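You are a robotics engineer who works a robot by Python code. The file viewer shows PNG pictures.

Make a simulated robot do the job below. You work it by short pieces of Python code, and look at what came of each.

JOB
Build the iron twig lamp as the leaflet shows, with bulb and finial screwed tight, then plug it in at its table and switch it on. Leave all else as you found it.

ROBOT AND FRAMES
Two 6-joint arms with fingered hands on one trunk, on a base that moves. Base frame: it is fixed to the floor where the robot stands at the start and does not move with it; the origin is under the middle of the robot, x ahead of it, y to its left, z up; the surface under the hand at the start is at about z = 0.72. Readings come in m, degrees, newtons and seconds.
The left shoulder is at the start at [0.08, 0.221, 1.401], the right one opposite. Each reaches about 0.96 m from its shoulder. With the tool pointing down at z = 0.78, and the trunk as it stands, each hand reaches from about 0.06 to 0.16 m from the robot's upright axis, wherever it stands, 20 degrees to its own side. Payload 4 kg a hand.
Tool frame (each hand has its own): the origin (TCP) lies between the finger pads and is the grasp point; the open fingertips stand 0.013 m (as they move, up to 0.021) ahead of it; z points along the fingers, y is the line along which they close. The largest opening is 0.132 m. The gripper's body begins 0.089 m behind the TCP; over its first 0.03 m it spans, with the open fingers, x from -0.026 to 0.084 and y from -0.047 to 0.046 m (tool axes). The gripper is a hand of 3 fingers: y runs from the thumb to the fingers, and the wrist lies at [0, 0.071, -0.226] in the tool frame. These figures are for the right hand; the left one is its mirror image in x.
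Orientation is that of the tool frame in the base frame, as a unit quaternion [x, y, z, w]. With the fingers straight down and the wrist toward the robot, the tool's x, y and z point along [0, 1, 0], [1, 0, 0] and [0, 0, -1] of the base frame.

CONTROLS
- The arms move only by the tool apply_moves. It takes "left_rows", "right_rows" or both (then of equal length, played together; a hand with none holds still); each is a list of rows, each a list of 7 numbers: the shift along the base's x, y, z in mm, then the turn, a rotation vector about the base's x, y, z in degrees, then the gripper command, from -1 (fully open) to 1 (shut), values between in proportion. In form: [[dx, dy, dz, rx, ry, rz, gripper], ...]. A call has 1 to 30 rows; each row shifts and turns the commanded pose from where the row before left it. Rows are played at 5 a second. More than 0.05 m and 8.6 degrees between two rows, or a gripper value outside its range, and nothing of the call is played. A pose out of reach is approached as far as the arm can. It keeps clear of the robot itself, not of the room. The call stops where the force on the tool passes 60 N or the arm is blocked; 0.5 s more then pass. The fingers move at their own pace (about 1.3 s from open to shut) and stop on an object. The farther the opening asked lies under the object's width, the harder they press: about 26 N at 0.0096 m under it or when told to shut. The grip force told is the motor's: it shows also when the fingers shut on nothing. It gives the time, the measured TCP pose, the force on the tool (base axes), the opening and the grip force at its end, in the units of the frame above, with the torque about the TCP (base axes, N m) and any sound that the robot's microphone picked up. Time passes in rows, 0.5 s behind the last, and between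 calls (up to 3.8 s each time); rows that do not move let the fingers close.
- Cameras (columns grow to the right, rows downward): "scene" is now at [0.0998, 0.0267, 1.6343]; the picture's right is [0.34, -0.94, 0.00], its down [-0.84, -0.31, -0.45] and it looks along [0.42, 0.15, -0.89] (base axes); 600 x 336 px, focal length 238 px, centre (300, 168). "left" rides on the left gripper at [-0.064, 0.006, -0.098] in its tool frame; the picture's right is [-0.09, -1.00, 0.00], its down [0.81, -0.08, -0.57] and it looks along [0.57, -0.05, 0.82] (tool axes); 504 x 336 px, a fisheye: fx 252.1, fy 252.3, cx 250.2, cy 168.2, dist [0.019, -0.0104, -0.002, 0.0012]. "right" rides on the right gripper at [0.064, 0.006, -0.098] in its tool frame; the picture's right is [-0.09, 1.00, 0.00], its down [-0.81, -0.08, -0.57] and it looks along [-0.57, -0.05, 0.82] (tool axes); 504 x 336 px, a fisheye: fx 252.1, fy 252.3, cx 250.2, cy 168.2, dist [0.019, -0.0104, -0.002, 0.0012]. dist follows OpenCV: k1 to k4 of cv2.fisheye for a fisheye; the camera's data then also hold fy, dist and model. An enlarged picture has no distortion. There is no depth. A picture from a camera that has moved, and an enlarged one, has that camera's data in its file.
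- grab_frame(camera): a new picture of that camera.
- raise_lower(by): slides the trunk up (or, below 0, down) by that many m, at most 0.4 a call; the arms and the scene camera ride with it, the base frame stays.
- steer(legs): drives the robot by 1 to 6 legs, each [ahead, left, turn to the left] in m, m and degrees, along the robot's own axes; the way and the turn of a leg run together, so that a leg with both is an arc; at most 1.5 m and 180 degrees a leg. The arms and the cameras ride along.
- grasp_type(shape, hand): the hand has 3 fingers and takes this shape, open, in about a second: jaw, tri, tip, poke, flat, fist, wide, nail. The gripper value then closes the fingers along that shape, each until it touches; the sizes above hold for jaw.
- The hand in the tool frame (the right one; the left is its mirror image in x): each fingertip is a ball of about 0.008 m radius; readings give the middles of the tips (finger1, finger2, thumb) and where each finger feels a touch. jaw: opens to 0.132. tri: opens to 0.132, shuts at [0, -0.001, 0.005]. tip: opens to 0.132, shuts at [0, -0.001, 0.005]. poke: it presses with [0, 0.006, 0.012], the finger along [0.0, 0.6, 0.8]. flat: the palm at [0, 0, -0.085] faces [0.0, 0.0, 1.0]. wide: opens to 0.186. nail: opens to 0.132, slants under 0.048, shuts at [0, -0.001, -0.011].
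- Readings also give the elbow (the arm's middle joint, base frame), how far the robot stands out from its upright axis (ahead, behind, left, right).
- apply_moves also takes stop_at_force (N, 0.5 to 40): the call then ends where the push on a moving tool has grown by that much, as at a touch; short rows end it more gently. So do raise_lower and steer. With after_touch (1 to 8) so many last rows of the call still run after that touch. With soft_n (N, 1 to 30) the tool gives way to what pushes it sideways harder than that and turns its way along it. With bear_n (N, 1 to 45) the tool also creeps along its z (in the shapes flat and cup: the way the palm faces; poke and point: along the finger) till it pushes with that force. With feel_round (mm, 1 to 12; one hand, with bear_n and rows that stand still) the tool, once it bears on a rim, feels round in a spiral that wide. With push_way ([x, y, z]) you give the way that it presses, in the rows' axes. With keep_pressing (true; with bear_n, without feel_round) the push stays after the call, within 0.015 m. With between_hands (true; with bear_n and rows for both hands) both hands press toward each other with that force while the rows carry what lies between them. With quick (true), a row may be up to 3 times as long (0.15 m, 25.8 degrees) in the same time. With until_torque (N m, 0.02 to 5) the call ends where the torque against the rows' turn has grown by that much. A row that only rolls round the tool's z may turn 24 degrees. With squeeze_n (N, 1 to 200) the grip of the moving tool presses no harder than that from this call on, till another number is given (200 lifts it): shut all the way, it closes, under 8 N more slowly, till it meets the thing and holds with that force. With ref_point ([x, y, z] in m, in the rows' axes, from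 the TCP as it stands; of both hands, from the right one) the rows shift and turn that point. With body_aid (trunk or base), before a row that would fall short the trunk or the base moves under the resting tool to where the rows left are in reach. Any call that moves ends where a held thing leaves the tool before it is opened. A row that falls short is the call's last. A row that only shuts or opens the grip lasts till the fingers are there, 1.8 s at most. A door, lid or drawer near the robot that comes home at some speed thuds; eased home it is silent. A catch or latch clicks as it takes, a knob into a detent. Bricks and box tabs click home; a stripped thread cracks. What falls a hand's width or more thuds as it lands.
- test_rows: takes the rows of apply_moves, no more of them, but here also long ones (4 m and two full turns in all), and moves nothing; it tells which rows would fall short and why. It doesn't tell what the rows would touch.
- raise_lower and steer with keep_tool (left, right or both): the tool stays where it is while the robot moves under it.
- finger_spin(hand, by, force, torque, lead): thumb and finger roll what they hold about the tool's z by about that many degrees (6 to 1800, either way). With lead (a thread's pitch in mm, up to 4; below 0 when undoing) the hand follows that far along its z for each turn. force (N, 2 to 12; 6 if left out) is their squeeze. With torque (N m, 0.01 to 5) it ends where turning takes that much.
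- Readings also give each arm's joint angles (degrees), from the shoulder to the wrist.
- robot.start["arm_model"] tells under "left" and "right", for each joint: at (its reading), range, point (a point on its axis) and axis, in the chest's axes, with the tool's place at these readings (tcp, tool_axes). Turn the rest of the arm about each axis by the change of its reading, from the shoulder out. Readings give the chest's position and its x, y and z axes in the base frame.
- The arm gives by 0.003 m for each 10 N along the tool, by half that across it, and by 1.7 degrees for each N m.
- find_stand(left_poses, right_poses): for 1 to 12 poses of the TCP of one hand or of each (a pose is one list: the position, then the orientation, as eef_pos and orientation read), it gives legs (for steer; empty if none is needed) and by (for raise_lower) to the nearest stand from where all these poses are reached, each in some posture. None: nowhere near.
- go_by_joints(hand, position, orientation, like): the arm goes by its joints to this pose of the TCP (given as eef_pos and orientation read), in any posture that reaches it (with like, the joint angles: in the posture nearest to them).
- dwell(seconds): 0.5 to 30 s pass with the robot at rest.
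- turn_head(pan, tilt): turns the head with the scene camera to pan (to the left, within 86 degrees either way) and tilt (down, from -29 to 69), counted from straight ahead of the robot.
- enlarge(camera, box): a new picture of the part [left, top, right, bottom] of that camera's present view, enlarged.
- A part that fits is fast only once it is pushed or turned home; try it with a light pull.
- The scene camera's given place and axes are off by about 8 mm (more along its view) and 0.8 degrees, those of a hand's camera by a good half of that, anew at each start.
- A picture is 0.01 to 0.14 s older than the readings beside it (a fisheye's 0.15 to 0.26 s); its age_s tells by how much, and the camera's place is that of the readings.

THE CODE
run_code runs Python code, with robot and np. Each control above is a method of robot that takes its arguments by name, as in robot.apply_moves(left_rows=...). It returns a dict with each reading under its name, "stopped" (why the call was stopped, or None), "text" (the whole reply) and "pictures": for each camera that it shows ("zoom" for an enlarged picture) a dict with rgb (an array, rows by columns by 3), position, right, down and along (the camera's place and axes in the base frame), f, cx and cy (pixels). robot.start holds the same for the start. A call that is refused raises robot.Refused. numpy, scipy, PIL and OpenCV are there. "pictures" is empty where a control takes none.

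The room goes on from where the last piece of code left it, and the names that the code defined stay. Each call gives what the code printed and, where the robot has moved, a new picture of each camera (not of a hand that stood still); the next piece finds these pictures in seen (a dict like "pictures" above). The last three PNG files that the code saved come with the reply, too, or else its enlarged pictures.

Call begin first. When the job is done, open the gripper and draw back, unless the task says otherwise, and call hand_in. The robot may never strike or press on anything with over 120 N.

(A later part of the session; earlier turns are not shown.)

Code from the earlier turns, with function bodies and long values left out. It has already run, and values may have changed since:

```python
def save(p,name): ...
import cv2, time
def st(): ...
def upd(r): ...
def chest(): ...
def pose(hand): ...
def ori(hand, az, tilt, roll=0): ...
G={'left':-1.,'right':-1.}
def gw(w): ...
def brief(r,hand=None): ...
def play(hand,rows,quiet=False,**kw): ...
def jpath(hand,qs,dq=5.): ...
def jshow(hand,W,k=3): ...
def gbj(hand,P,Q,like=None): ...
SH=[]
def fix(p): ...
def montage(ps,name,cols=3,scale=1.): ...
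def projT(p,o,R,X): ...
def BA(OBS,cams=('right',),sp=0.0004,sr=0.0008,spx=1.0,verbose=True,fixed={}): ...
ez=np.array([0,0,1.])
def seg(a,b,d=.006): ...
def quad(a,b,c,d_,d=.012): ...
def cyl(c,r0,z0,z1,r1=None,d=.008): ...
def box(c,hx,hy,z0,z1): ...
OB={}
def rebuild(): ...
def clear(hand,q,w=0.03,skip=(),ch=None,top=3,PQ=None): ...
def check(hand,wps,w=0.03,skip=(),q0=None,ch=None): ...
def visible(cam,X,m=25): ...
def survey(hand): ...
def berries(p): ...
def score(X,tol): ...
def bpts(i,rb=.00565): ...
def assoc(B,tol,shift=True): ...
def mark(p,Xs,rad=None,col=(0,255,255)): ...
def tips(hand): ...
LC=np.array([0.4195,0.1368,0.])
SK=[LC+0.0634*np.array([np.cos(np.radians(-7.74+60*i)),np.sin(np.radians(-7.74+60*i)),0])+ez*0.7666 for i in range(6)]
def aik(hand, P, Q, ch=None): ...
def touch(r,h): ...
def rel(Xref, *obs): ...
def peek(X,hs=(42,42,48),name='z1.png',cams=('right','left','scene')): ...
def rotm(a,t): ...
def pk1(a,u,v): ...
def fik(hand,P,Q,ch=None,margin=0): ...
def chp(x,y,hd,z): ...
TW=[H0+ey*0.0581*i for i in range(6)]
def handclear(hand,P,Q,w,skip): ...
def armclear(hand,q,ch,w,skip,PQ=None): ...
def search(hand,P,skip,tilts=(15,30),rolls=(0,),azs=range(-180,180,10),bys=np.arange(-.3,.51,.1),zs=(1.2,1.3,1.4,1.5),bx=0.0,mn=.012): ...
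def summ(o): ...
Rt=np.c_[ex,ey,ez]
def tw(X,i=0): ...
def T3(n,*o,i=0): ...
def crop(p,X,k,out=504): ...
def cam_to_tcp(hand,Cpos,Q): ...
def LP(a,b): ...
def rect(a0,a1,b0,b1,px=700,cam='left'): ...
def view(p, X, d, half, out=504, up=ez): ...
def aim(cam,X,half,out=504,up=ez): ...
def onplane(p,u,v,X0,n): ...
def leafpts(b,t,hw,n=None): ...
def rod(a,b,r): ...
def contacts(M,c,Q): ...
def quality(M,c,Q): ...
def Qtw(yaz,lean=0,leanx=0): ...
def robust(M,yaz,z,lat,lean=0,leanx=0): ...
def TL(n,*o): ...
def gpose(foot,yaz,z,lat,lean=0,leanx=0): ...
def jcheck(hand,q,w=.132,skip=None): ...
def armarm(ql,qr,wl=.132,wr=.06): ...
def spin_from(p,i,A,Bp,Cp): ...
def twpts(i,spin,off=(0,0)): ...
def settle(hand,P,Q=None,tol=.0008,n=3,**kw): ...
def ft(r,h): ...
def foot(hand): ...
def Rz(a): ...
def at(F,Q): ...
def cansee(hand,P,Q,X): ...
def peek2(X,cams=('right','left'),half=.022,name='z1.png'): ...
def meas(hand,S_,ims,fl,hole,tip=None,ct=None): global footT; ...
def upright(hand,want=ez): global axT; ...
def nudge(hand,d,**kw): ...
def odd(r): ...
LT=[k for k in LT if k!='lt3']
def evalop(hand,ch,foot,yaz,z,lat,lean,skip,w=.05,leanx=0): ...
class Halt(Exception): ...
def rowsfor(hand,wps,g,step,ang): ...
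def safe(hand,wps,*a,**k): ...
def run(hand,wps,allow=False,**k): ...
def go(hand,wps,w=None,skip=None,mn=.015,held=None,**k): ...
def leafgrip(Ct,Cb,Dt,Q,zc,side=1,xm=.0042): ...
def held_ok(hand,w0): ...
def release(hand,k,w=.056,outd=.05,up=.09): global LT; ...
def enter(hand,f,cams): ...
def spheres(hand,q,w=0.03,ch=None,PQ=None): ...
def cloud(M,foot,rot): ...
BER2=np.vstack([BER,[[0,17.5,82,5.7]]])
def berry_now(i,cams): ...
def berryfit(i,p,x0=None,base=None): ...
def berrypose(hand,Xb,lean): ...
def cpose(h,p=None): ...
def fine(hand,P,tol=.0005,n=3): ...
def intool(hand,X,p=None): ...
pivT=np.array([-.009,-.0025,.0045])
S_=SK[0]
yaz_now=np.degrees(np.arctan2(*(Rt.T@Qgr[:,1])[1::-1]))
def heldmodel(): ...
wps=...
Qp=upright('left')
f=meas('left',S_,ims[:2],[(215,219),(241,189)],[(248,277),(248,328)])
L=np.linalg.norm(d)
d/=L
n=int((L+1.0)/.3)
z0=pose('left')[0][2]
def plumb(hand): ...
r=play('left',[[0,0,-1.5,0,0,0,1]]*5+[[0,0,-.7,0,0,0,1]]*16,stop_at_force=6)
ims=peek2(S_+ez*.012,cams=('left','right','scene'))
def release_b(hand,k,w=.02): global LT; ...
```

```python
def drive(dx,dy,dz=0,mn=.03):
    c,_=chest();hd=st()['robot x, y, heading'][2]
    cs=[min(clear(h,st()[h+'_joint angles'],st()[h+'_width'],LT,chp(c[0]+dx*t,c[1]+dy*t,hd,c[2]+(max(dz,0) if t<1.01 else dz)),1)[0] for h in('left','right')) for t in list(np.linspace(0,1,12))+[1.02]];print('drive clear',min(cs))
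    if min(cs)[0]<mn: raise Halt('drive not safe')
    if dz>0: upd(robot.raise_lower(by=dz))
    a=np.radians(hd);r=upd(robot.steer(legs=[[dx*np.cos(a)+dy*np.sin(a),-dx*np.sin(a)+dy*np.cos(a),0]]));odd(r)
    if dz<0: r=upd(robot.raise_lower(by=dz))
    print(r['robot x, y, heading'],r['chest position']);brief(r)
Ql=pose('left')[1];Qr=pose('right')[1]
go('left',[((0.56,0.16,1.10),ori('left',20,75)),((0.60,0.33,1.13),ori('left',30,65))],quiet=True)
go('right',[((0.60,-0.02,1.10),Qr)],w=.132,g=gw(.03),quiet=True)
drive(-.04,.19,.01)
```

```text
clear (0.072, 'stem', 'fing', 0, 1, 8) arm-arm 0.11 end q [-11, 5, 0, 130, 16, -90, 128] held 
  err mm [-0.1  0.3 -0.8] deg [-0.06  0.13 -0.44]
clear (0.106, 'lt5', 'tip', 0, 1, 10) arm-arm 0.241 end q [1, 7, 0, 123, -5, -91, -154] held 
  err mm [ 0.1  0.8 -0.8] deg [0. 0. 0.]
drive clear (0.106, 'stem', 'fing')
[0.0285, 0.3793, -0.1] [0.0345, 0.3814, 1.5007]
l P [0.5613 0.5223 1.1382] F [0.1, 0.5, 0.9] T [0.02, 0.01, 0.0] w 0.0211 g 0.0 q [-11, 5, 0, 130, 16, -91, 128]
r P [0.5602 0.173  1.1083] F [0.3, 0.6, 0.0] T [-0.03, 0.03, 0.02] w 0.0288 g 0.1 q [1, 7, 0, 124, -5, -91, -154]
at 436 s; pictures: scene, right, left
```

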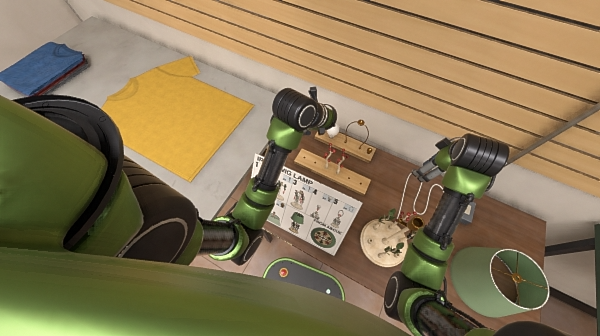

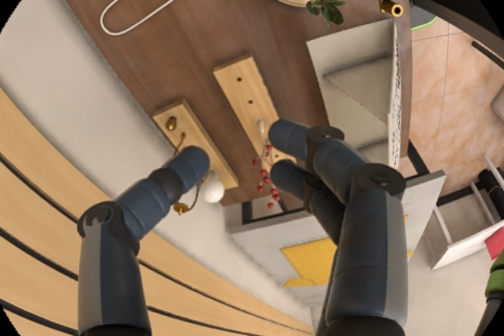

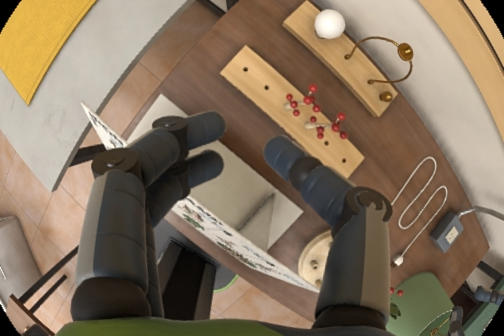

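```python
Pg,Qg=gpose(TW[2],179,161,6.7,3)
print(evalop('left',chest(),TW[2],179,161,6.7,3,LT+['tw2'],.03),evalop('left',chest(),SK[2],202,161,6.7,3,LT,.02))
Ph=np.array([0.60,0.42,1.17])
s=[q for q in fik('left',Ph,Rz(8)@Qg) if q[5]<0];print(s)
jcheck('left',s[0],.03);jshow('left',jpath('left',[s[0]],25),1)
```

```text
([-21, 19, 0, 73, -7, -53, -164], [(0.029, 'tw3', 'tip'), (0.101, 'leaflet', 'fore')]) ([-63, 14, 0, 85, -38, -86, -103], [(0.01, 'lt3', 'fing'), (0.011, 'stem', 'fing')])
[array([ -21.7964,   24.1137,    0.    ,  111.9879,  -11.4031,  -97.3471, -162.922 ])]
joint path min (0.163, 'leaflet', 'tip') 0 73 arm-arm 0.146 end (0.185, 'leaflet', 'elbow')
[-12   6   0 129  14 -92 104] tcp [0.6  0.53 1.16] wrist [0.45 0.53 1.35] elb [0.19 0.58 1.13]
[-13   8   0 127  12 -92  80] tcp [0.63 0.52 1.19] wrist [0.46 0.52 1.35] elb [0.2  0.58 1.14]
[-14   9   0 126   9 -93  56] tcp [0.66 0.5  1.22] wrist [0.47 0.51 1.35] elb [0.21 0.58 1.14]
[-15  11   0 124   7 -93  31] tcp [0.68 0.47 1.25] wrist [0.47 0.5  1.36] elb [0.22 0.57 1.14]
[-16  13   0 123   5 -94   7] tcp [0.68 0.43 1.26] wrist [0.48 0.5  1.36] elb [0.22 0.57 1.14]
[-17  14   0 121   2 -94 -17] tcp [0.68 0.39 1.26] wrist [0.49 0.49 1.37] elb [0.23 0.56 1.15]
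[-17  16   0 120   0 -95 -42] tcp [0.66 0.36 1.25] wrist [0.5  0.48 1.37] elb [0.24 0.56 1.15]
[-18  18   0 118  -2 -95 -66] tcp [0.64 0.35 1.23] wrist [0.5  0.47 1.37] elb [0.25 0.55 1.16]
[-19  19   0 117  -5 -96 -90] tcp [0.62 0.34 1.21] wrist [0.51 0.46 1.38] elb [0.26 0.55 1.16]
[ -20   21    0  115   -7  -96 -114] tcp [0.61 0.36 1.19] wrist [0.52 0.45 1.38] elb [0.27 0.54 1.16]
[ -21   22    0  114   -9  -97 -139] tcp [0.6  0.39 1.17] wrist [0.52 0.44 1.39] elb [0.28 0.54 1.17]
[ -22   24    0  112  -11  -97 -163] tcp [0.6  0.42 1.17] wrist [0.53 0.43 1.4 ] elb [0.28 0.53 1.17]
[ -22   24    0  112  -11  -97 -163] tcp [0.6  0.42 1.17] wrist [0.53 0.43 1.4 ] elb [0.28 0.53 1.17]
at 436 s; pictures: none, as the robot has not moved
```

```python
import inspect
src_b=None
def berries(p,amax=.07):
    im=np.asarray(p['rgb']).astype(float);im=cv2.GaussianBlur(im,(0,0),.8)
    m=((im[...,0]>1.9*im[...,1])&(im[...,0]>55)&(im[...,2]>0.75*im[...,1])).astype(np.uint8)
    m=cv2.morphologyEx(m,cv2.MORPH_OPEN,np.ones((3,3)))
    cs,_=cv2.findContours(m,cv2.RETR_EXTERNAL,cv2.CHAIN_APPROX_NONE);out=[];rs=np.random.RandomState(0)
    for c in cs:
        c=c[:,0].astype(float);c=c[(c.min(1)>1)&(c[:,0]<im.shape[1]-2)&(c[:,1]<im.shape[0]-2)]
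        D=np.c_[(c[:,0]-p['cx'])/p['f'],(c[:,1]-p['cy'])/p['f'],np.ones(len(c))];D/=np.linalg.norm(D,axis=1)[:,None]
        while len(D)>40:
            best=None
            for _ in range(200):
                t=D[rs.choice(len(D),3,replace=False)];n=np.cross(t[1]-t[0],t[2]-t[0])
                if np.linalg.norm(n)<1e-14: continue
                n/=np.linalg.norm(n);n*=np.sign(n[2]);a=np.arccos(np.clip(t[0]@n,-1,1))
                if not 15/p['f']<a<amax: continue
                inl=np.abs(np.arccos(np.clip(D@n,-1,1))-a)*p['f']<1.6
                if best is None or inl.sum()>best.sum(): best=inl
            if best is None or best.sum()<40: break
            E=D[best];n=np.linalg.svd(E-E.mean(0))[2][2];n*=np.sign(n[2]);a=np.arccos(np.mean(E@n))
            if best.sum()/(2*np.pi*a*p['f']*.9)>.45: out.append((p['cx']+p['f']*n[0]/n[2],p['cy']+p['f']*n[1]/n[2],a))
            D=D[~best]
    return out
r=gbj('left',Ph,Rz(8)@Qg,s[0])
go('right',[((0.62,0.16,1.0),pose('right')[1])],w=.132,g=-1,quiet=True)
go('left',[(Pg+ez*.10,Qg),(Pg+ez*.03,Qg)],g=gw(.03),mn=.005);upd(robot.dwell(seconds=.5))
p=aim('left',TW[2]+ez*.14,.045);Xb,x=berryfit(2,p);print([intool('left',x,p) for x in Xb[:3]])
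p2=aim('right',TW[2]+ez*.15,.045);Xb2,x2=berryfit(2,p2)
montage([mark(p,Xb),mark(p2,Xb2)],'z1.png')
```

```text
l P [0.6009 0.4197 1.1702] F [0.0, -1.1, 0.3] T [0.0, 0.0, 0.04] w 0.021 g 0.0 q [-22, 24, 0, 113, -12, -98, -163]
clear (0.065, 'stem', 'fore', 0, 10, 10) arm-arm 0.175 end q [2, 9, 0, 102, -5, -70, -153] held 
  err mm [-0.1  1.1  0.2] deg [0. 0. 0.]
clear (0.011, 'tw2', 'tip', 1, 5, 5) arm-arm 0.169 end q [-21, 19, 0, 78, -6, -58, -165] held 
l P [0.6467 0.399  0.9398] F [0.4, 0.0, 0.9] T [0.03, -0.02, 0.02] w 0.0305 g 0.1 q [-21, 18, 0, 80, -7, -59, -165]
  err mm [-0.3 -1.7 -0.9] deg [ 0.11  0.42 -0.15]
fit 6 [ 0.1 -1.3  1.1] [-0.2 -0.1  0.3] 1.2
[array([-10.1,   0.6,  32.9]), array([ 7.8, -0.6, 35.9]), array([-17.4, -15. ,  23.2])]
fit 5 [ 0.5  2.2 -2.4] [-1.5  0.3 -0.4] 2.9
at 448 s; pictures: scene, right, left, z1.png
```

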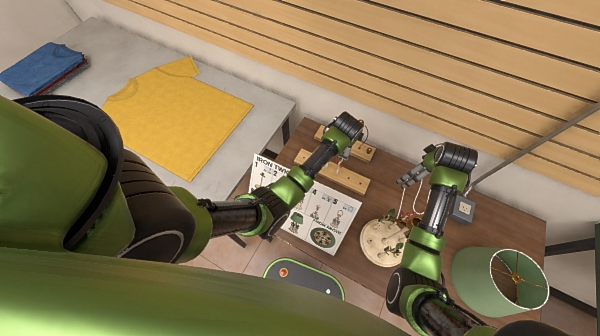

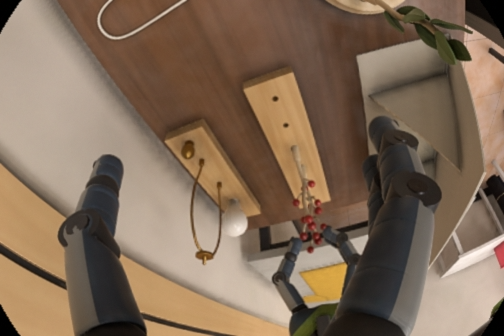

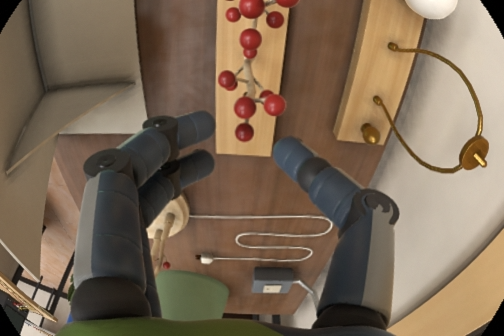

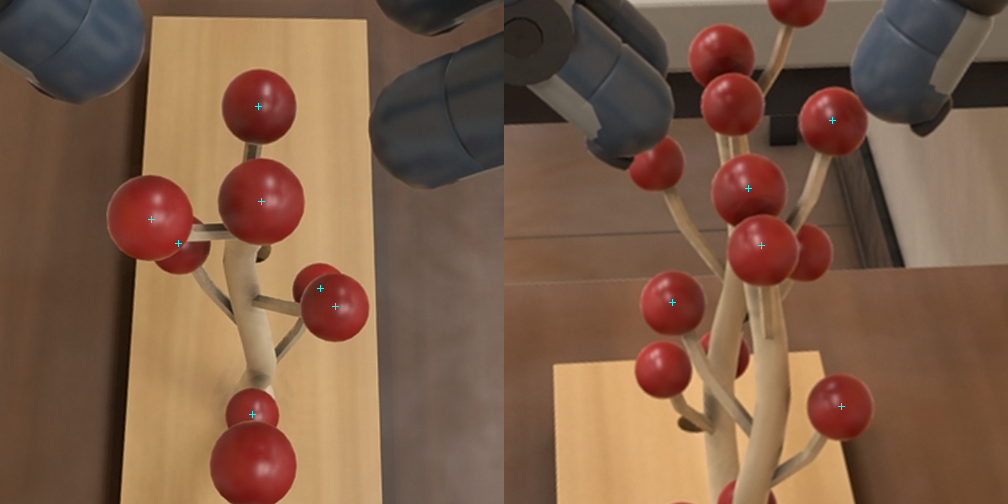

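```python
cands=[q for q in SH if q['cam']=='left' and 'dist' not in q and abs(q['cx']-252)<1e-6 and np.linalg.norm(q['tool']['left'][0]-[0.666,0.5758,0.9119])<.002]
for q in cands[:3]:
    try:
        X_,_=berryfit(5,q,np.array([0,0,0,0,0,-.48]));print(q['id'],[intool('left',x,q) for x in X_[:2]])
    except Exception as e: print(e)
P_,Q_=cpose('left',p);mid=(Xb[0]+Xb[1])/2
go('left',[(pose('left')[0]+(mid-(P_+Q_@np.array([0,0,.0125]))),Qg)],skip=LT+['tw2'],step=.006,stop_at_force=2.5);upd(robot.dwell(seconds=.5))
p=aim('left',TW[2]+ez*.14,.045);Xb,x=berryfit(2,p);print([intool('left',x,p) for x in Xb[:3]])
```

```text
fit 6 [-1.2 -5.6 -1.7] [  1.7  -0.2 -25.6] 8.3
343 [array([-5.1,  0. ,  7.2]), array([12.8, -0.6,  9.8])]
fit 7 [ 1.5 -4.4  2.7] [  0.5   0.9 -30.3] 3.4
345 [array([-7.6, -2.4,  2.6]), array([10.4, -1.5,  4.8])]
fit 5 [ 1.3 -4.6  2.6] [  0.3   0.7 -29. ] 2.7
347 [array([-7.4, -2.4,  2.7]), array([10.6, -2. ,  4.8])]
clear (0.031, 'tw3', 'tip', 0, 1, 1) arm-arm 0.179 end q [-21, 19, 0, 75, -7, -54, -164] held 
l P [0.6461 0.401  0.9187] F [0.2, 0.3, -1.1] T [0.0, 0.0, 0.0] w 0.0305 g 0.0 q [-21, 18, 0, 76, -7, -55, -165]
  err mm [-0.3  1.9  0.9] deg [-0.19 -0.29 -0.13]
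fit 5 [ 0.4 -1.7  0.8] [ 0.9  1.2 -0.6] 2.3
[array([-7.4,  0.8, 11.6]), array([10.4, -0.1, 14.9]), array([-14.4, -15.2,   2.3])]
at 450 s; pictures: scene, left, 1350_zoom.png
```

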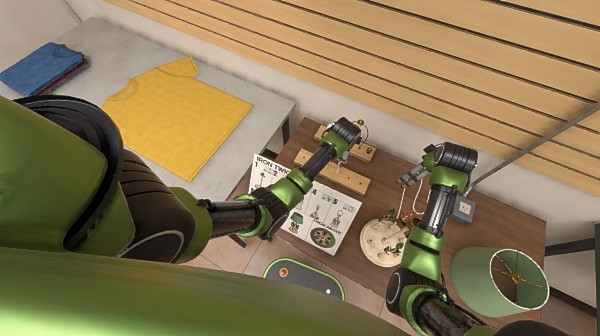

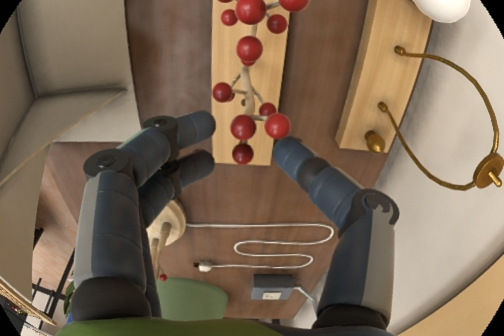

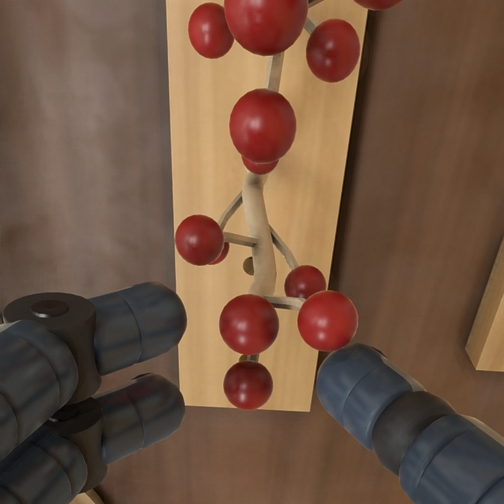

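```python
def bservo(hand,i,tgt,n=3):
    for k in range(n):
        p=aim(hand,TW[i]+ez*.14,.045);Xb,x=berryfit(i,p);m=(intool(hand,Xb[0],p)+intool(hand,Xb[1],p))/2;e=m-np.array(tgt);print('   mid',m)
        if np.abs(e).max()<.8: break
        d=cpose(hand,p)[1]@e;nn=max(1,int(np.linalg.norm(d)/3))
        play(hand,[[*(d/nn),0,0,0,G[hand]]]*nn+[[0,0,0,0,0,0,G[hand]]]*3,quiet=True,stop_at_force=3)
    return Xb
Xb=bservo('left',2,(1.5,-1.5,3.8),4)
for w_ in (.016,.011,.006,.0):
    r=play('left',[[0,0,0,0,0,0,gw(w_)]]*3,squeeze_n=8,quiet=True);ft(r,'left')
montage([aim('left',TW[2]+ez*.15,.035),aim('right',TW[2]+ez*.16,.04)],'z1.png')
```

```text
fit 5 [ 0.4 -0.9  2.4] [-0.6  0.  -0.8] 1.0
   mid [ 0.75  0.5  11.55]
fit 5 [ 0.5 -2.1  2.2] [ 0.7  1.7 -0.7] 2.6
   mid [ 0.7  -1.6   2.95]
fit 5 [ 0.4 -2.3  1.9] [-0.4 -0.1 -1.1] 1.4
   mid [ 0.85 -1.4   3.45]
   tips [[-11.1, 15.5, 6.9], [12.7, 15.4, 5.0], [-0.3, -17.0, 3.2]] []
l P [0.6439 0.401  0.9118] F [0.4, -0.3, 0.3] T [0.0, 0.01, -0.02] w 0.0104 g 0.0 q [-21, 18, 0, 76, -7, -54, -164]
STOPPED: stopped in row 2 (left hand): the held thing left the tool; the commanded pose is now the measured one
   tips [[-11.6, 14.3, 4.5], [12.0, 13.9, 4.3], [-0.4, -14.9, 5.5]] []
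   tips [[-12.1, 10.6, 5.5], [11.8, 11.3, 5.8], [0.1, -11.5, 4.1]] ['left_touch: [[-0.0107, 0.0057, 0.0016], [0.0096, 0.0042, 0.005], [0.0006, -0.0045, 0.0026]]']
   tips [[-12.1, 10.6, 5.5], [12.0, 9.5, 4.5], [0.7, -10.6, 2.3]] ['left_touch: [[-0.0109, 0.0052, 0.0015], [0.0097, 0.0058, 0.0048], [0.0005, -0.0054, 0.0026]]']
at 457 s; pictures: scene, left, z1.png
```

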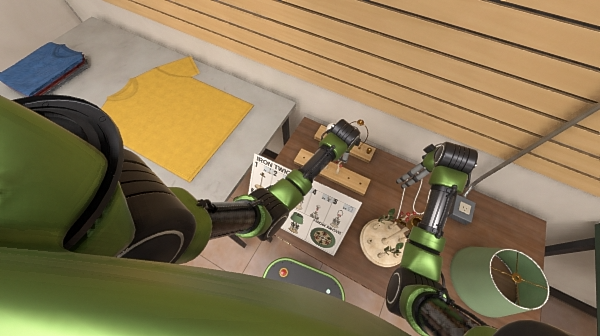

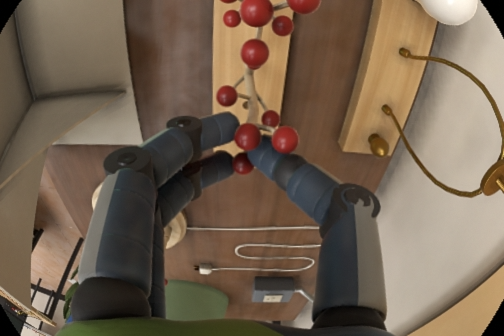

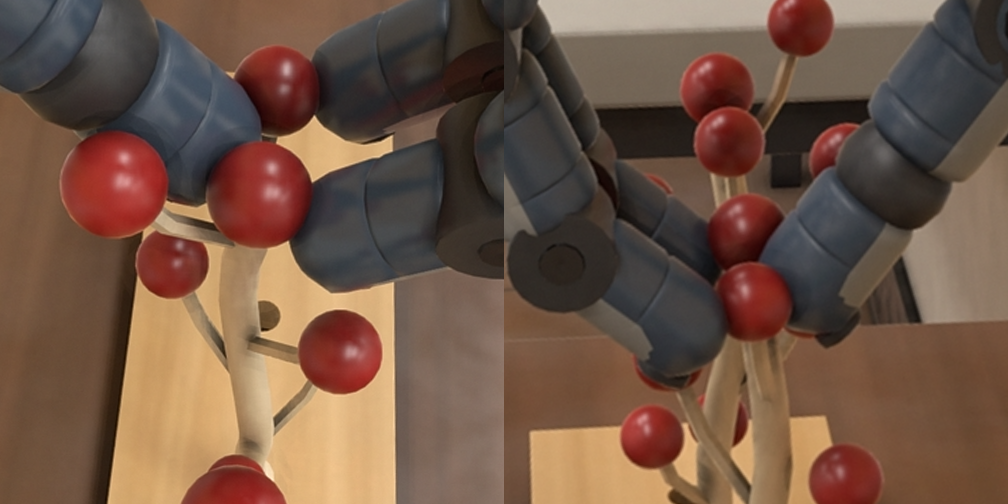

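```python
play('left',[[0,0,0,0,0,0,gw(.016)]]*3,quiet=True);nudge('left',[0,0,1.6],quiet=True)
for w_ in (.011,.006,.0):
    r=play('left',[[0,0,0,0,0,0,gw(w_)]]*3,squeeze_n=8,quiet=True)
r=play('left',[[0,0,0,0,0,0,1]]*3,squeeze_n=12,quiet=True);ft(r,'left')
Pgr,Qgr=pose('left');footT=Qgr.T@(TW[2]-Pgr);pivT=np.array([-.009,-.0025,.0045]);axT=(pivT-footT)/np.linalg.norm(pivT-footT);print(footT,Qgr@axT)
r=play('left',[[0,0,2,0,0,0,1]]*4+[[0,0,0,0,0,0,1]]*3,stop_at_force=4);ft(r,'left')
montage([aim('left',TW[2]+ez*.108,.06),aim('right',TW[2]+ez*.02,.04)],'z1.png')
```

```text
tips [[-11.8, 9.5, 3.9], [12.1, 10.9, 5.5], [-0.1, -9.8, 2.9]] ['left_touch: [[-0.0106, 0.0046, 0.0024], [0.0087, 0.0063, 0.0038], [0.0001, -0.0049, 0.0034]]']
[-0.0153 -0.002   0.1646] [0.0001 0.0157 0.9999]
l P [0.644  0.4025 0.921 ] F [-0.8, -0.3, -0.4] T [0.0, -0.02, 0.01] w 0.0083 g 12.5 q [-21, 18, 0, 77, -7, -55, -165]
   tips [[-11.8, 9.5, 3.9], [12.1, 10.9, 3.6], [0.2, -11.3, 3.3]] ['left_touch: [[-0.0115, 0.0047, 0.0024], [0.0094, 0.0049, 0.0044], [0.0003, -0.0048, 0.0035]]']
at 465 s; pictures: scene, left, z1.png
```

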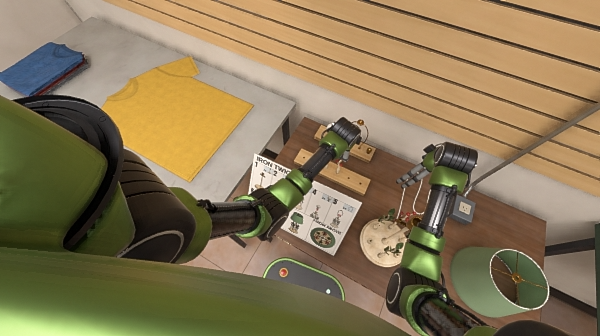

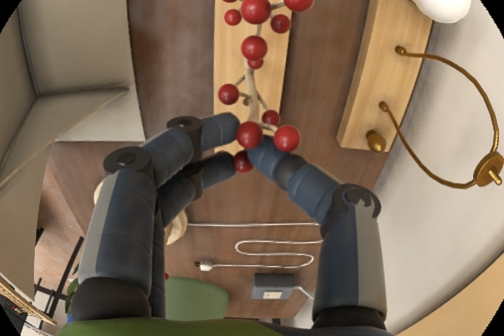

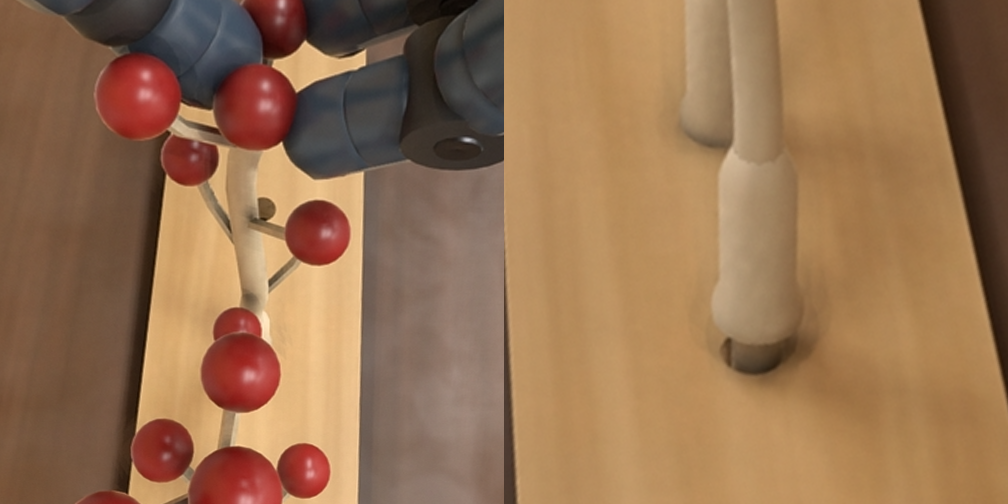

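```python
Qr=pose('right')[1]
go('right',[((0.58,0.02,1.04),Rz(-5)@Qr),((0.43,-0.04,1.02),Rz(-15)@Qr)],w=.132,quiet=True)
del OB['tw2'];rebuild()
r=play('left',[[0,0,2.5,0,0,0,1]]*5+[[0,0,5,0,0,0,1]]*4,stop_at_force=4);ft(r,'left');held_ok('left',.008)
S_=SK[2];yaz_now=np.degrees(np.arctan2(*(Rt.T@Qgr[:,1])[1::-1]));Qp=Rz(202-yaz_now)@upright('left')
wps=[at([.61,.34,.83],Rz(4)@Qgr),at([.53,.25,.84],Rz(10)@Qgr),at([.45,.248,.83],Rz(15)@Qgr),at([.385,.235,.81],Qp),at(S_+ez*.027,Qp)]
r=go('left',wps,held=heldmodel(),mn=.004,step=.012,ang=3);ft(r,'left')
upd(robot.dwell(seconds=.5))
ims=peek2(S_+ez*.015,cams=('left','right','scene'),half=.025)
```

```text
UNREACHABLE wp 1 11 13 [  34.   -5.    0.  122.    8.  -77. -171.] []
  TEST: right hand would fall short: row 8 (row 8: joint 6 at its end (1 is at the shoulder); short by 0.012 m and 0.0 degrees; the last pose is in reach with the trunk moved by -0.05 m; with body_aid the robot looks for a place from which the rows are in reach)
Traceback (most recent call last):
  File "code122", line 3, in <module>
    go('right',[((0.58,0.02,1.04),Rz(-5)@Qr),((0.43,-0.04,1.02),Rz(-15)@Qr)],w=.132,quiet=True)
    ~~^^^^^^^^^^^^^^^^^^^^^^^^^^^^^^^^^^^^^^^^^^^^^^^^^^^^^^^^^^^^^^^^^^^^^^^^^^^^^^^^^^^^^^^^^
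  File "code81", line 22, in go
    if not safe(hand,wps,w or max(st()[hand+'_width'],.02),skip,mn,held): raise Halt('not safe')
                                                                          ^^^^^^^^^^^^^^^^^^^^^^
Halt: not safe
at 465 s; pictures: scene
```

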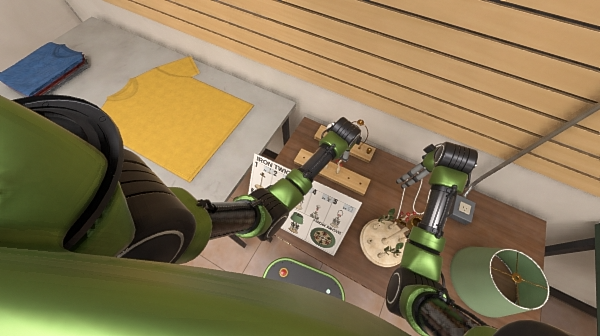

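```python
for wr in ([((0.58,0.02,1.04),Rz(-15)@Qr),((0.43,-0.04,1.02),Rz(-30)@Qr)],[((0.58,0.02,1.04),Rz(-15)@Qr),((0.46,-0.04,1.0),Rz(-30)@Qr)]):
    print(cansee('right',np.array(wr[-1][0]),wr[-1][1],SK[2]))
    if safe('right',wr,.132): run('right',wr,quiet=True);break
else: raise Halt
p=aim('right',SK[2]+ez*.02,.05);save(p,'z1.png')
```

```text
(array([378.,  88.]), 0.44)
clear (0.049, 'stem', 'tip', 1, 9, 13) arm-arm 0.187 end q [36, -10, 0, 126, -3, -76, -157] held 
  err mm [1.2 0.2 0.1] deg [0.11 0.24 0.12]
at 468 s; pictures: scene, right, z1.png
```

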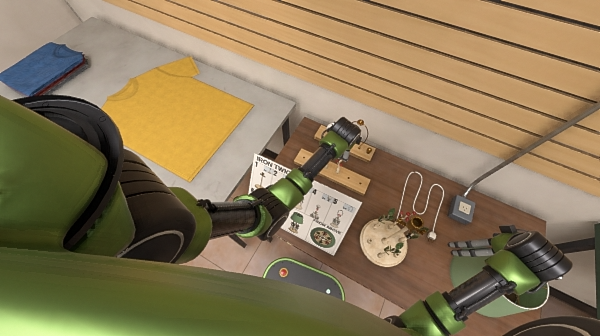

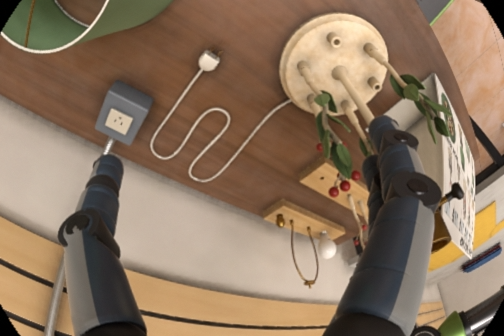

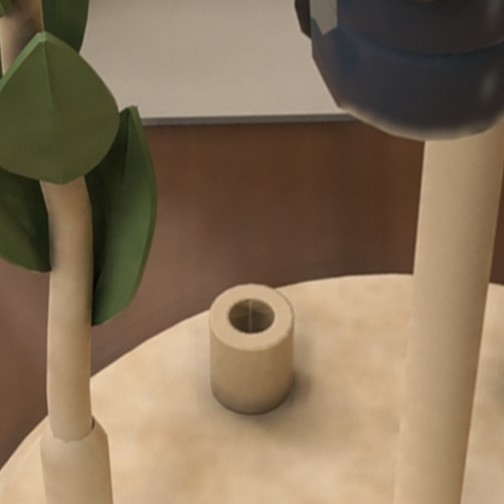

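```python
del OB['tw2'];rebuild()
r=play('left',[[0,0,2.5,0,0,0,1]]*5+[[0,0,5,0,0,0,1]]*4,stop_at_force=4);ft(r,'left');held_ok('left',.008)
S_=SK[2];yaz_now=np.degrees(np.arctan2(*(Rt.T@Qgr[:,1])[1::-1]));Qp=Rz(202-yaz_now)@upright('left')
wps=[at([.61,.34,.83],Rz(4)@Qgr),at([.53,.25,.84],Rz(10)@Qgr),at([.45,.248,.83],Rz(15)@Qgr),at([.385,.235,.81],Qp),at(S_+ez*.027,Qp)]
r=go('left',wps,held=heldmodel(),mn=.004,step=.012,ang=3);ft(r,'left')
upd(robot.dwell(seconds=.5))
ims=peek2(S_+ez*.015,cams=('left','right','scene'),half=.025)
```

```text
l P [0.6438 0.4018 0.9534] F [-0.2, -0.4, -0.6] T [0.02, 0.03, 0.0] w 0.0071 g 11.9 q [-21, 18, 0, 82, -6, -60, -165]
   tips [[-11.8, 9.5, 3.9], [11.8, 9.9, 4.7], [0.1, -11.0, 4.1]] ['left_touch: [[-0.0115, 0.0046, 0.0031], [0.0092, 0.0052, 0.0033], [-0.0001, -0.0056, 0.0041]]']
axis [-0.0012  0.0172  0.9999] turn deg 0.9889731526645624
clear (0.009, 'stem', 'fing', 4, 3, 3) arm-arm 0.035 end q [-63, 14, 0, 88, -38, -90, -106] held (0.009, 'base', 4, 3)
l P [0.3958 0.1852 0.9578] F [0.5, 0.3, 0.3] T [0.02, 0.04, 0.0] w 0.0071 g 12.1 q [-63, 15, 0, 88, -39, -90, -106]
  err mm [ 0.5 -1.1 -0.9] deg [ 0.16  0.25 -0.07]
   tips [[-11.8, 9.5, 3.9], [11.8, 9.9, 4.7], [0.1, -11.0, 4.1]] ['left_touch: [[-0.0101, 0.0038, 0.0028], [0.0088, 0.0048, 0.0042], [0.0002, -0.0049, 0.0028]]']
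at 479 s; pictures: scene, left, z1.png
```

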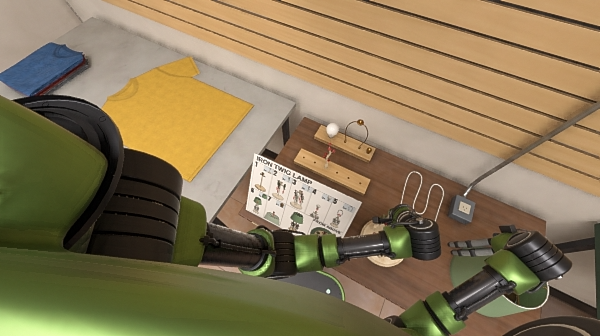

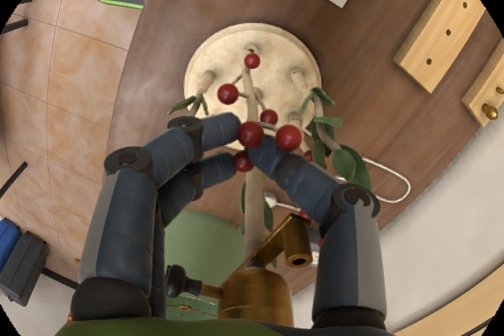

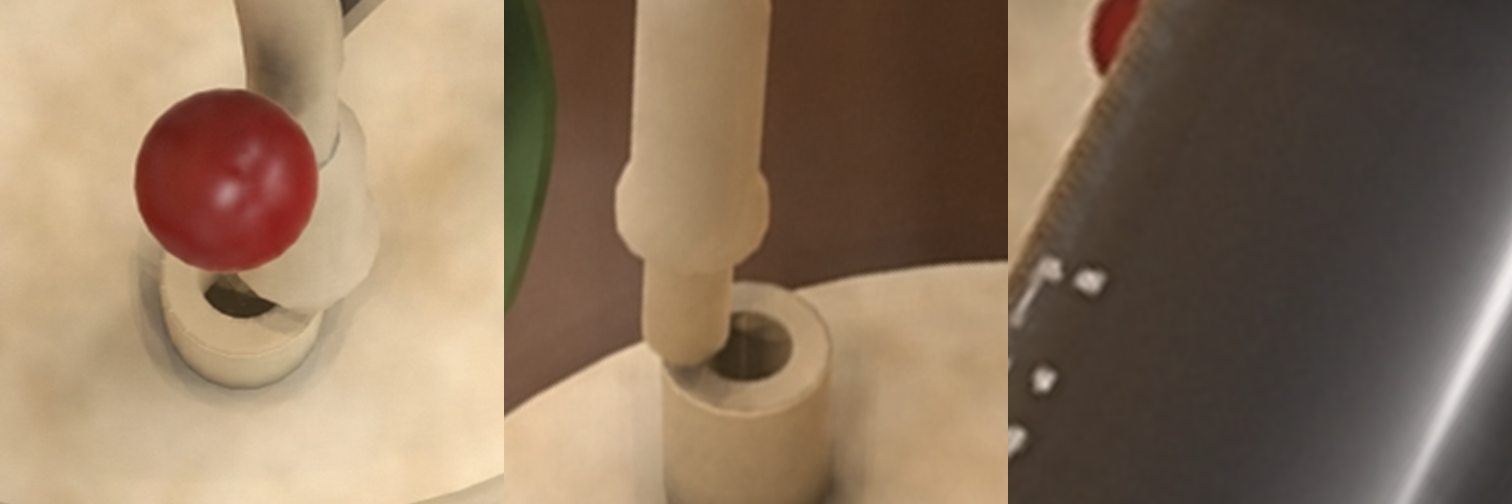

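```python
f=meas('left',S_,ims[:2],[(305,235),(188,205)],[(243,275),(243,346)])
Qp=upright('left')
go('left',[at(S_+ez*.0215,Qp)],mn=.003,step=.003,ang=1,stop_at_force=3)
upd(robot.dwell(seconds=.5))
ims=peek2(S_+ez*.012,cams=('left','right'))
```

```text
flange [-5.74 -1.23 23.64] [0.14 0.14]
hole abs [ 0.0001 -0.0001  0.0009]
footT [-0.0153 -0.002   0.1646] -> [-0.0159  0.0035  0.1692]
axis [0.0372 0.0032 0.9993] turn deg 2.1420845422029378
clear (0.009, 'stem', 'fing', 0, 1, 1) arm-arm 0.029 end q [-64, 14, 0, 88, -40, -90, -105] held 
l P [0.3955 0.1861 0.9568] F [0.4, 0.8, -0.3] T [0.0, -0.01, 0.03] w 0.0071 g 11.8 q [-64, 14, 0, 88, -40, -90, -105]
  err mm [ 0.4 -0.2 -1. ] deg [-0.24  0.    0.03]
at 480 s; pictures: scene, z1.png
```

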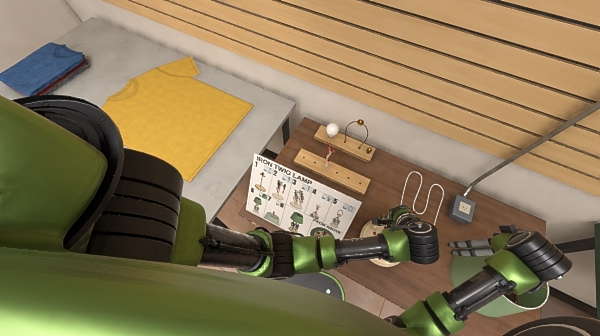

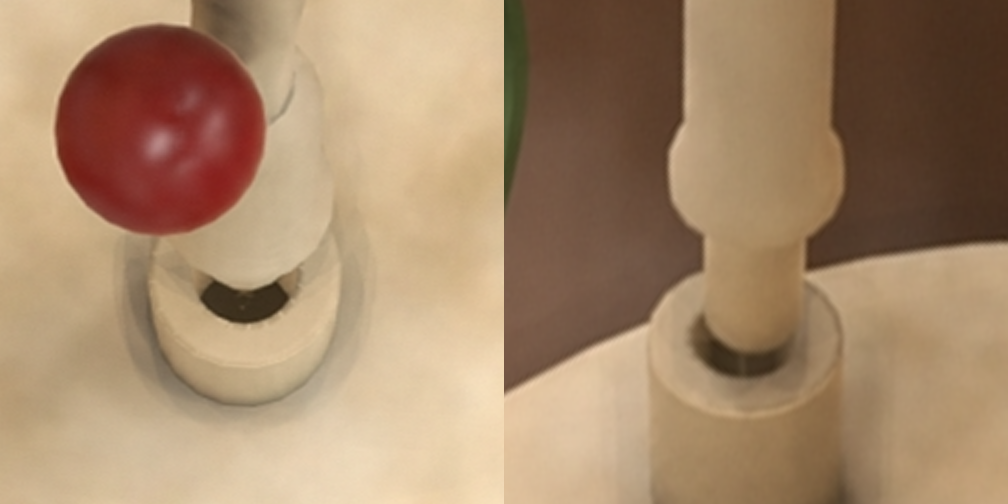

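```python
f=meas('left',S_,ims[:2],[(247,198),(253,173)],[(245,275),(242,337)])
nudge('left',[-f[0]*1000,-f[1]*1000,-.5],quiet=True);upd(robot.dwell(seconds=.5))
ims=peek2(S_+ez*.012,cams=('left','right'))
```

```text
flange [ 0.61 -1.73 23.52] [0.08 0.08]
hole abs [-0.0001  0.      0.0007]
footT [-0.0159  0.0035  0.1692] -> [-0.0156  0.0039  0.1682]
at 481 s; pictures: scene, z1.png
```

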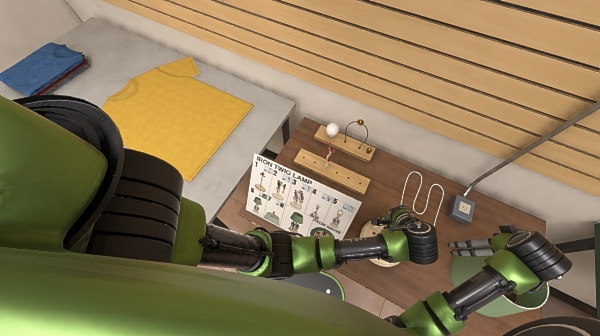

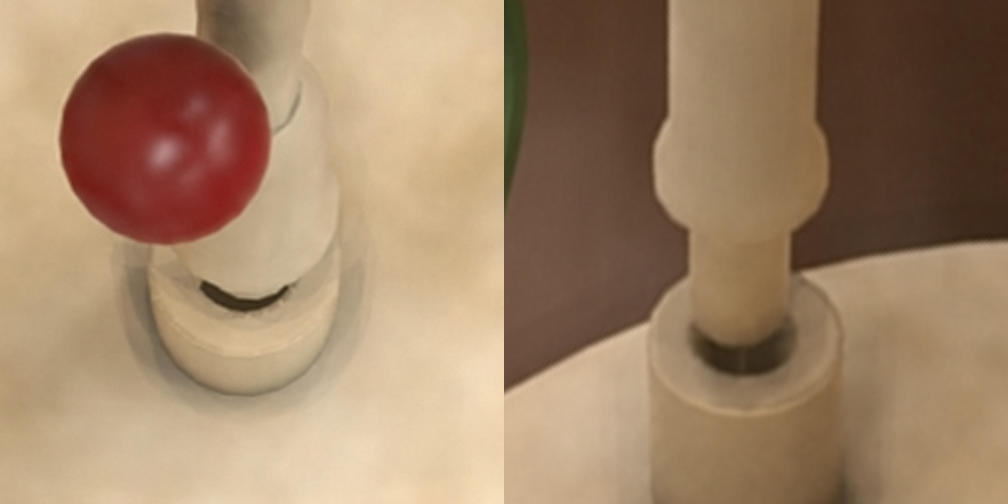

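```python
f=meas('left',S_,ims[:2],[(252,211),(237,167)],[(245,263),(242,336)])
z0=pose('left')[0][2]
r=play('left',[[-f[0]*500,-f[1]*500,-.8,0,0,0,1]]*2+[[0,0,-.8,0,0,0,1]]*7,stop_at_force=1.5);odd(r);print((pose('left')[0][2]-z0)*1000)
ims=peek2(S_+ez*.012,cams=('left','right'))
```

```text
flange [-0.53 -0.06 22.52] [0.09 0.09]
hole abs [ 0.     -0.0008  0.0018]
footT [-0.0156  0.0039  0.1682] -> [-0.0162  0.0035  0.1676]
l P [0.398  0.1872 0.9539] F [0.0, 0.1, 0.6] T [-0.04, -0.02, -0.01] w 0.0071 g 12.3 q [-64, 14, 0, 88, -40, -89, -104]
STOPPED: stopped in row 7 (left hand): the force on the tool changed by as much as was asked; the commanded pose now lies on the row's line, as far along as the tool got
   ! ["stopped in row 7 (left hand): the force on the tool changed by as much as was asked; the commanded pose now lies on the row's line, as far along as the tool got"]
-1.4000000000000679
at 483 s; pictures: scene, z1.png
```

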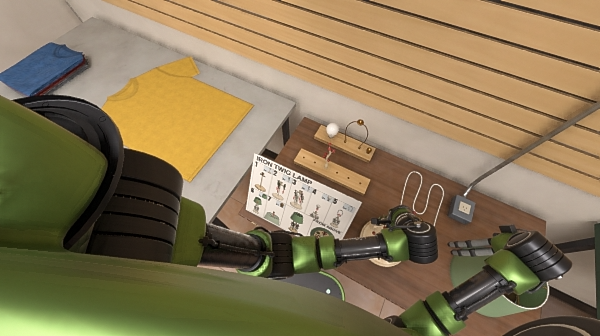

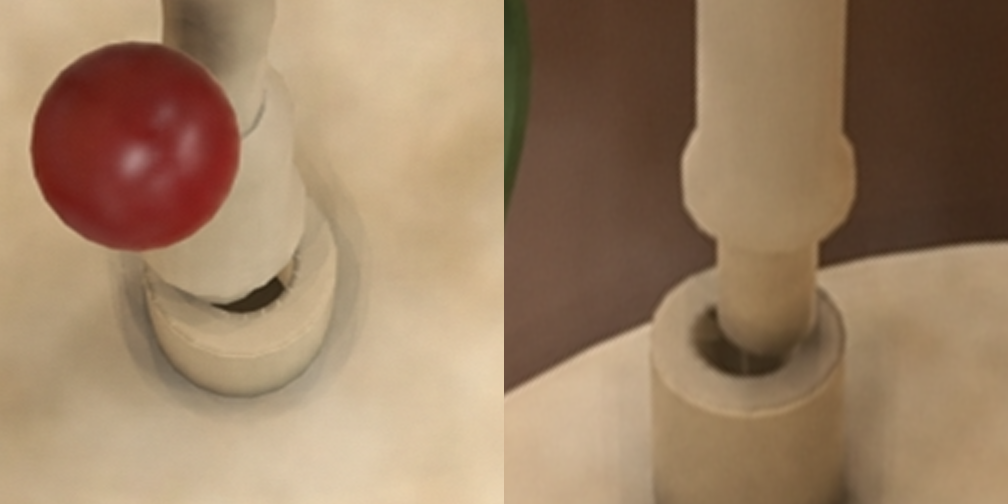

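```python
f=meas('left',S_,ims[:2],[(218,217),(265,180)],[(241,266),(243,336)])
def dragin(hand,f,extra=4.5):
    d=-f[:2]*1000;L=np.linalg.norm(d);d/=L;z0=pose(hand)[0][2];done=0
    while done<L+extra:
        r=play(hand,[[d[0]*.3,d[1]*.3,0,0,0,0,1]]*5+[[0,0,0,0,0,0,1]]*3,bear_n=1.2,quiet=True);odd(r);done+=1.5
        dz=(pose(hand)[0][2]-z0)*1000;print(done,round(dz,1),r[hand+'_contact_force'])
        if dz<-3: return True
    return False
ok=dragin('left',f)
ims=peek2(S_+ez*.012,cams=('left','right'))
```

```text
flange [ 1.94  0.57 19.77] [0.06 0.06]
hole abs [ 0.0002 -0.0005  0.0015]
footT [-0.0162  0.0035  0.1676] -> [-0.017   0.0047  0.1688]
1.5 -0.5 [-0.1, -0.3, 2.5]
3.0 0.5 [0.3, 0.5, -0.2]
4.5 -0.1 [-0.1, 0.5, 2.0]
6.0 -0.1 [0.0, 0.1, -0.5]
7.5 -0.8 [-0.4, 0.1, -1.1]
at 493 s; pictures: scene, left, z1.png
```

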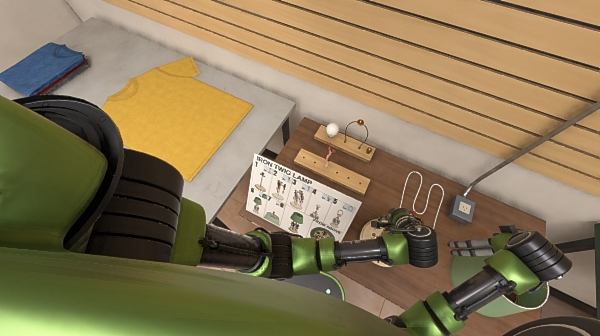

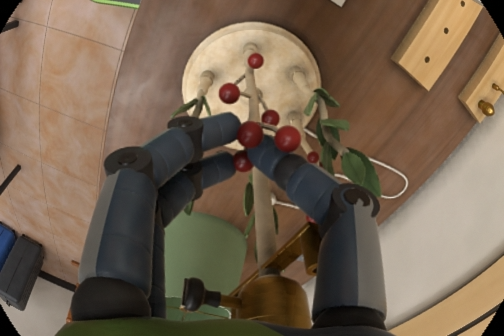

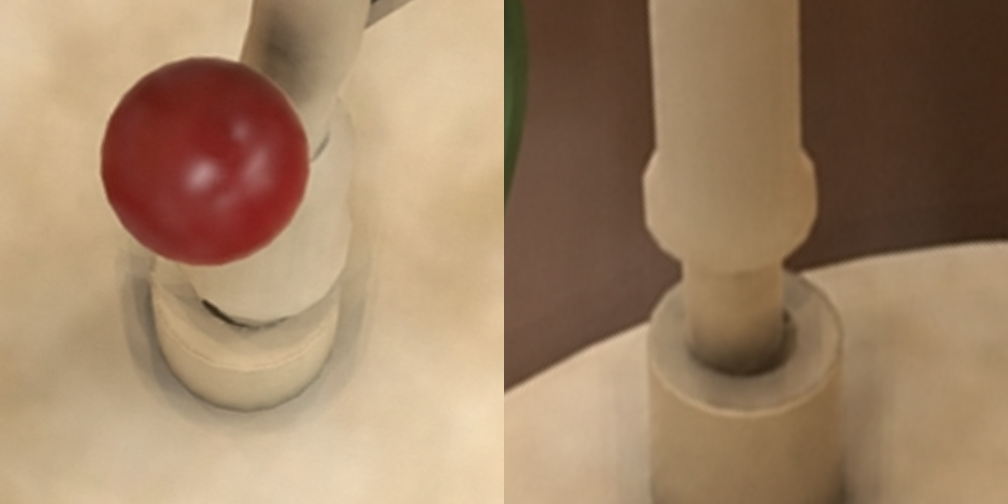

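```python
z0=pose('left')[0][2]
r=play('left',[[0.2,0,-.8,0,0,0,1]]*7,stop_at_force=3);odd(r);print((pose('left')[0][2]-z0)*1000)
ims=peek2(S_+ez*.012,cams=('left','right'))
```

```text
l P [0.3914 0.1853 0.9474] F [0.2, -0.1, -0.4] T [0.0, -0.02, 0.0] w 0.0068 g 11.4 q [-65, 14, 0, 87, -41, -89, -103]
-5.699999999999927
at 495 s; pictures: scene, left, z1.png
```

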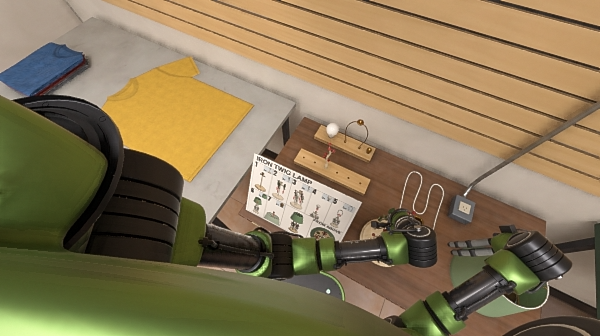

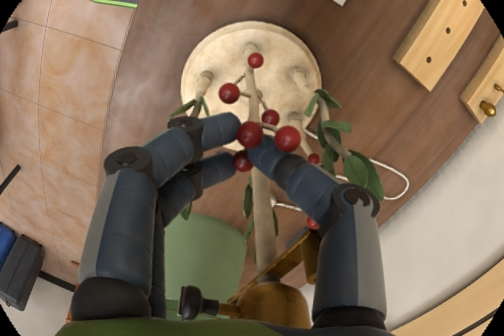

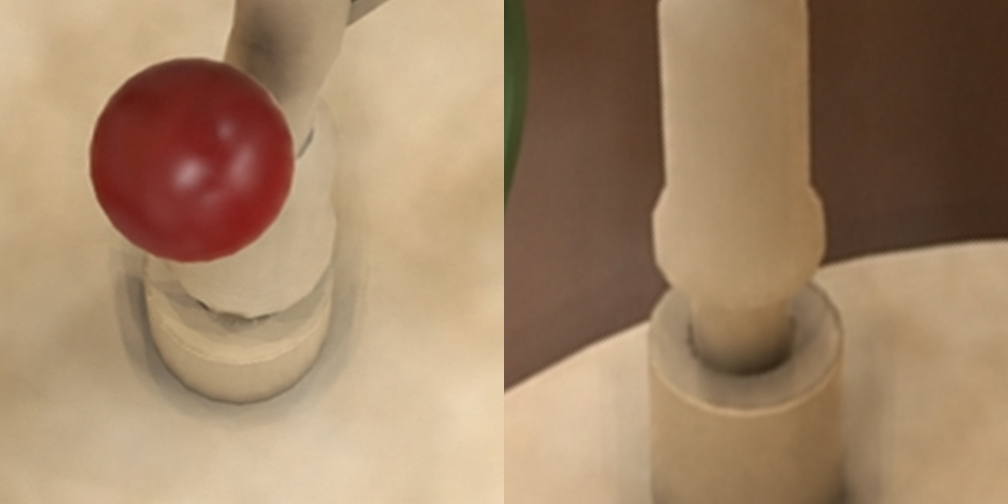

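```python
plumb('left')
r=play('left',[[0,0,-1.5,0,0,0,1]]*5+[[0,0,-.7,0,0,0,1]]*16,stop_at_force=6);odd(r);ft(r,'left')
ims=peek2(S_+ez*.012,cams=('left','right'))
if 'snap' in r['text']: release_b('left',2)
```

```text
plumb [3.7088 1.0125]
l P [0.3945 0.1857 0.9341] F [-1.1, 1.3, -0.1] T [0.0, -0.02, 0.02] w 0.0076 g 12.5 q [-64, 14, 0, 85, -41, -87, -102]
STOPPED: stopped in row 16 (left hand): the force on the tool changed by as much as was asked; the commanded pose now lies on the row's line, as far along as the tool got
heard snap
   ! ['heard: snap', "stopped in row 16 (left hand): the force on the tool changed by as much as was asked; the commanded pose now lies on the row's line, as far along as the tool got"]
   tips [[-11.8, 9.5, 3.9], [11.1, 10.9, 4.0], [-0.2, -10.0, 2.6]] ['left_touch: [[-0.011, 0.0043, 0.0036], [0.0088, 0.0062, 0.0038], [0.0013, -0.0046, 0.0023]]']
clear (0.008, 'stem', 'fing', 0, 2, 2) arm-arm 0.028 end q [-63, 7, 0, 107, -41, -98, -113] held 
l P [0.3711 0.2402 1.0149] F [0.3, -0.7, 0.1] T [0.01, 0.02, 0.04] w 0.0203 g 0.1 q [-64, 7, 0, 107, -41, -99, -113]
  err mm [-0.7 -1.   0.8] deg [ 0.3   0.2  -0.09]
at 507 s; pictures: scene, left, z1.png
```

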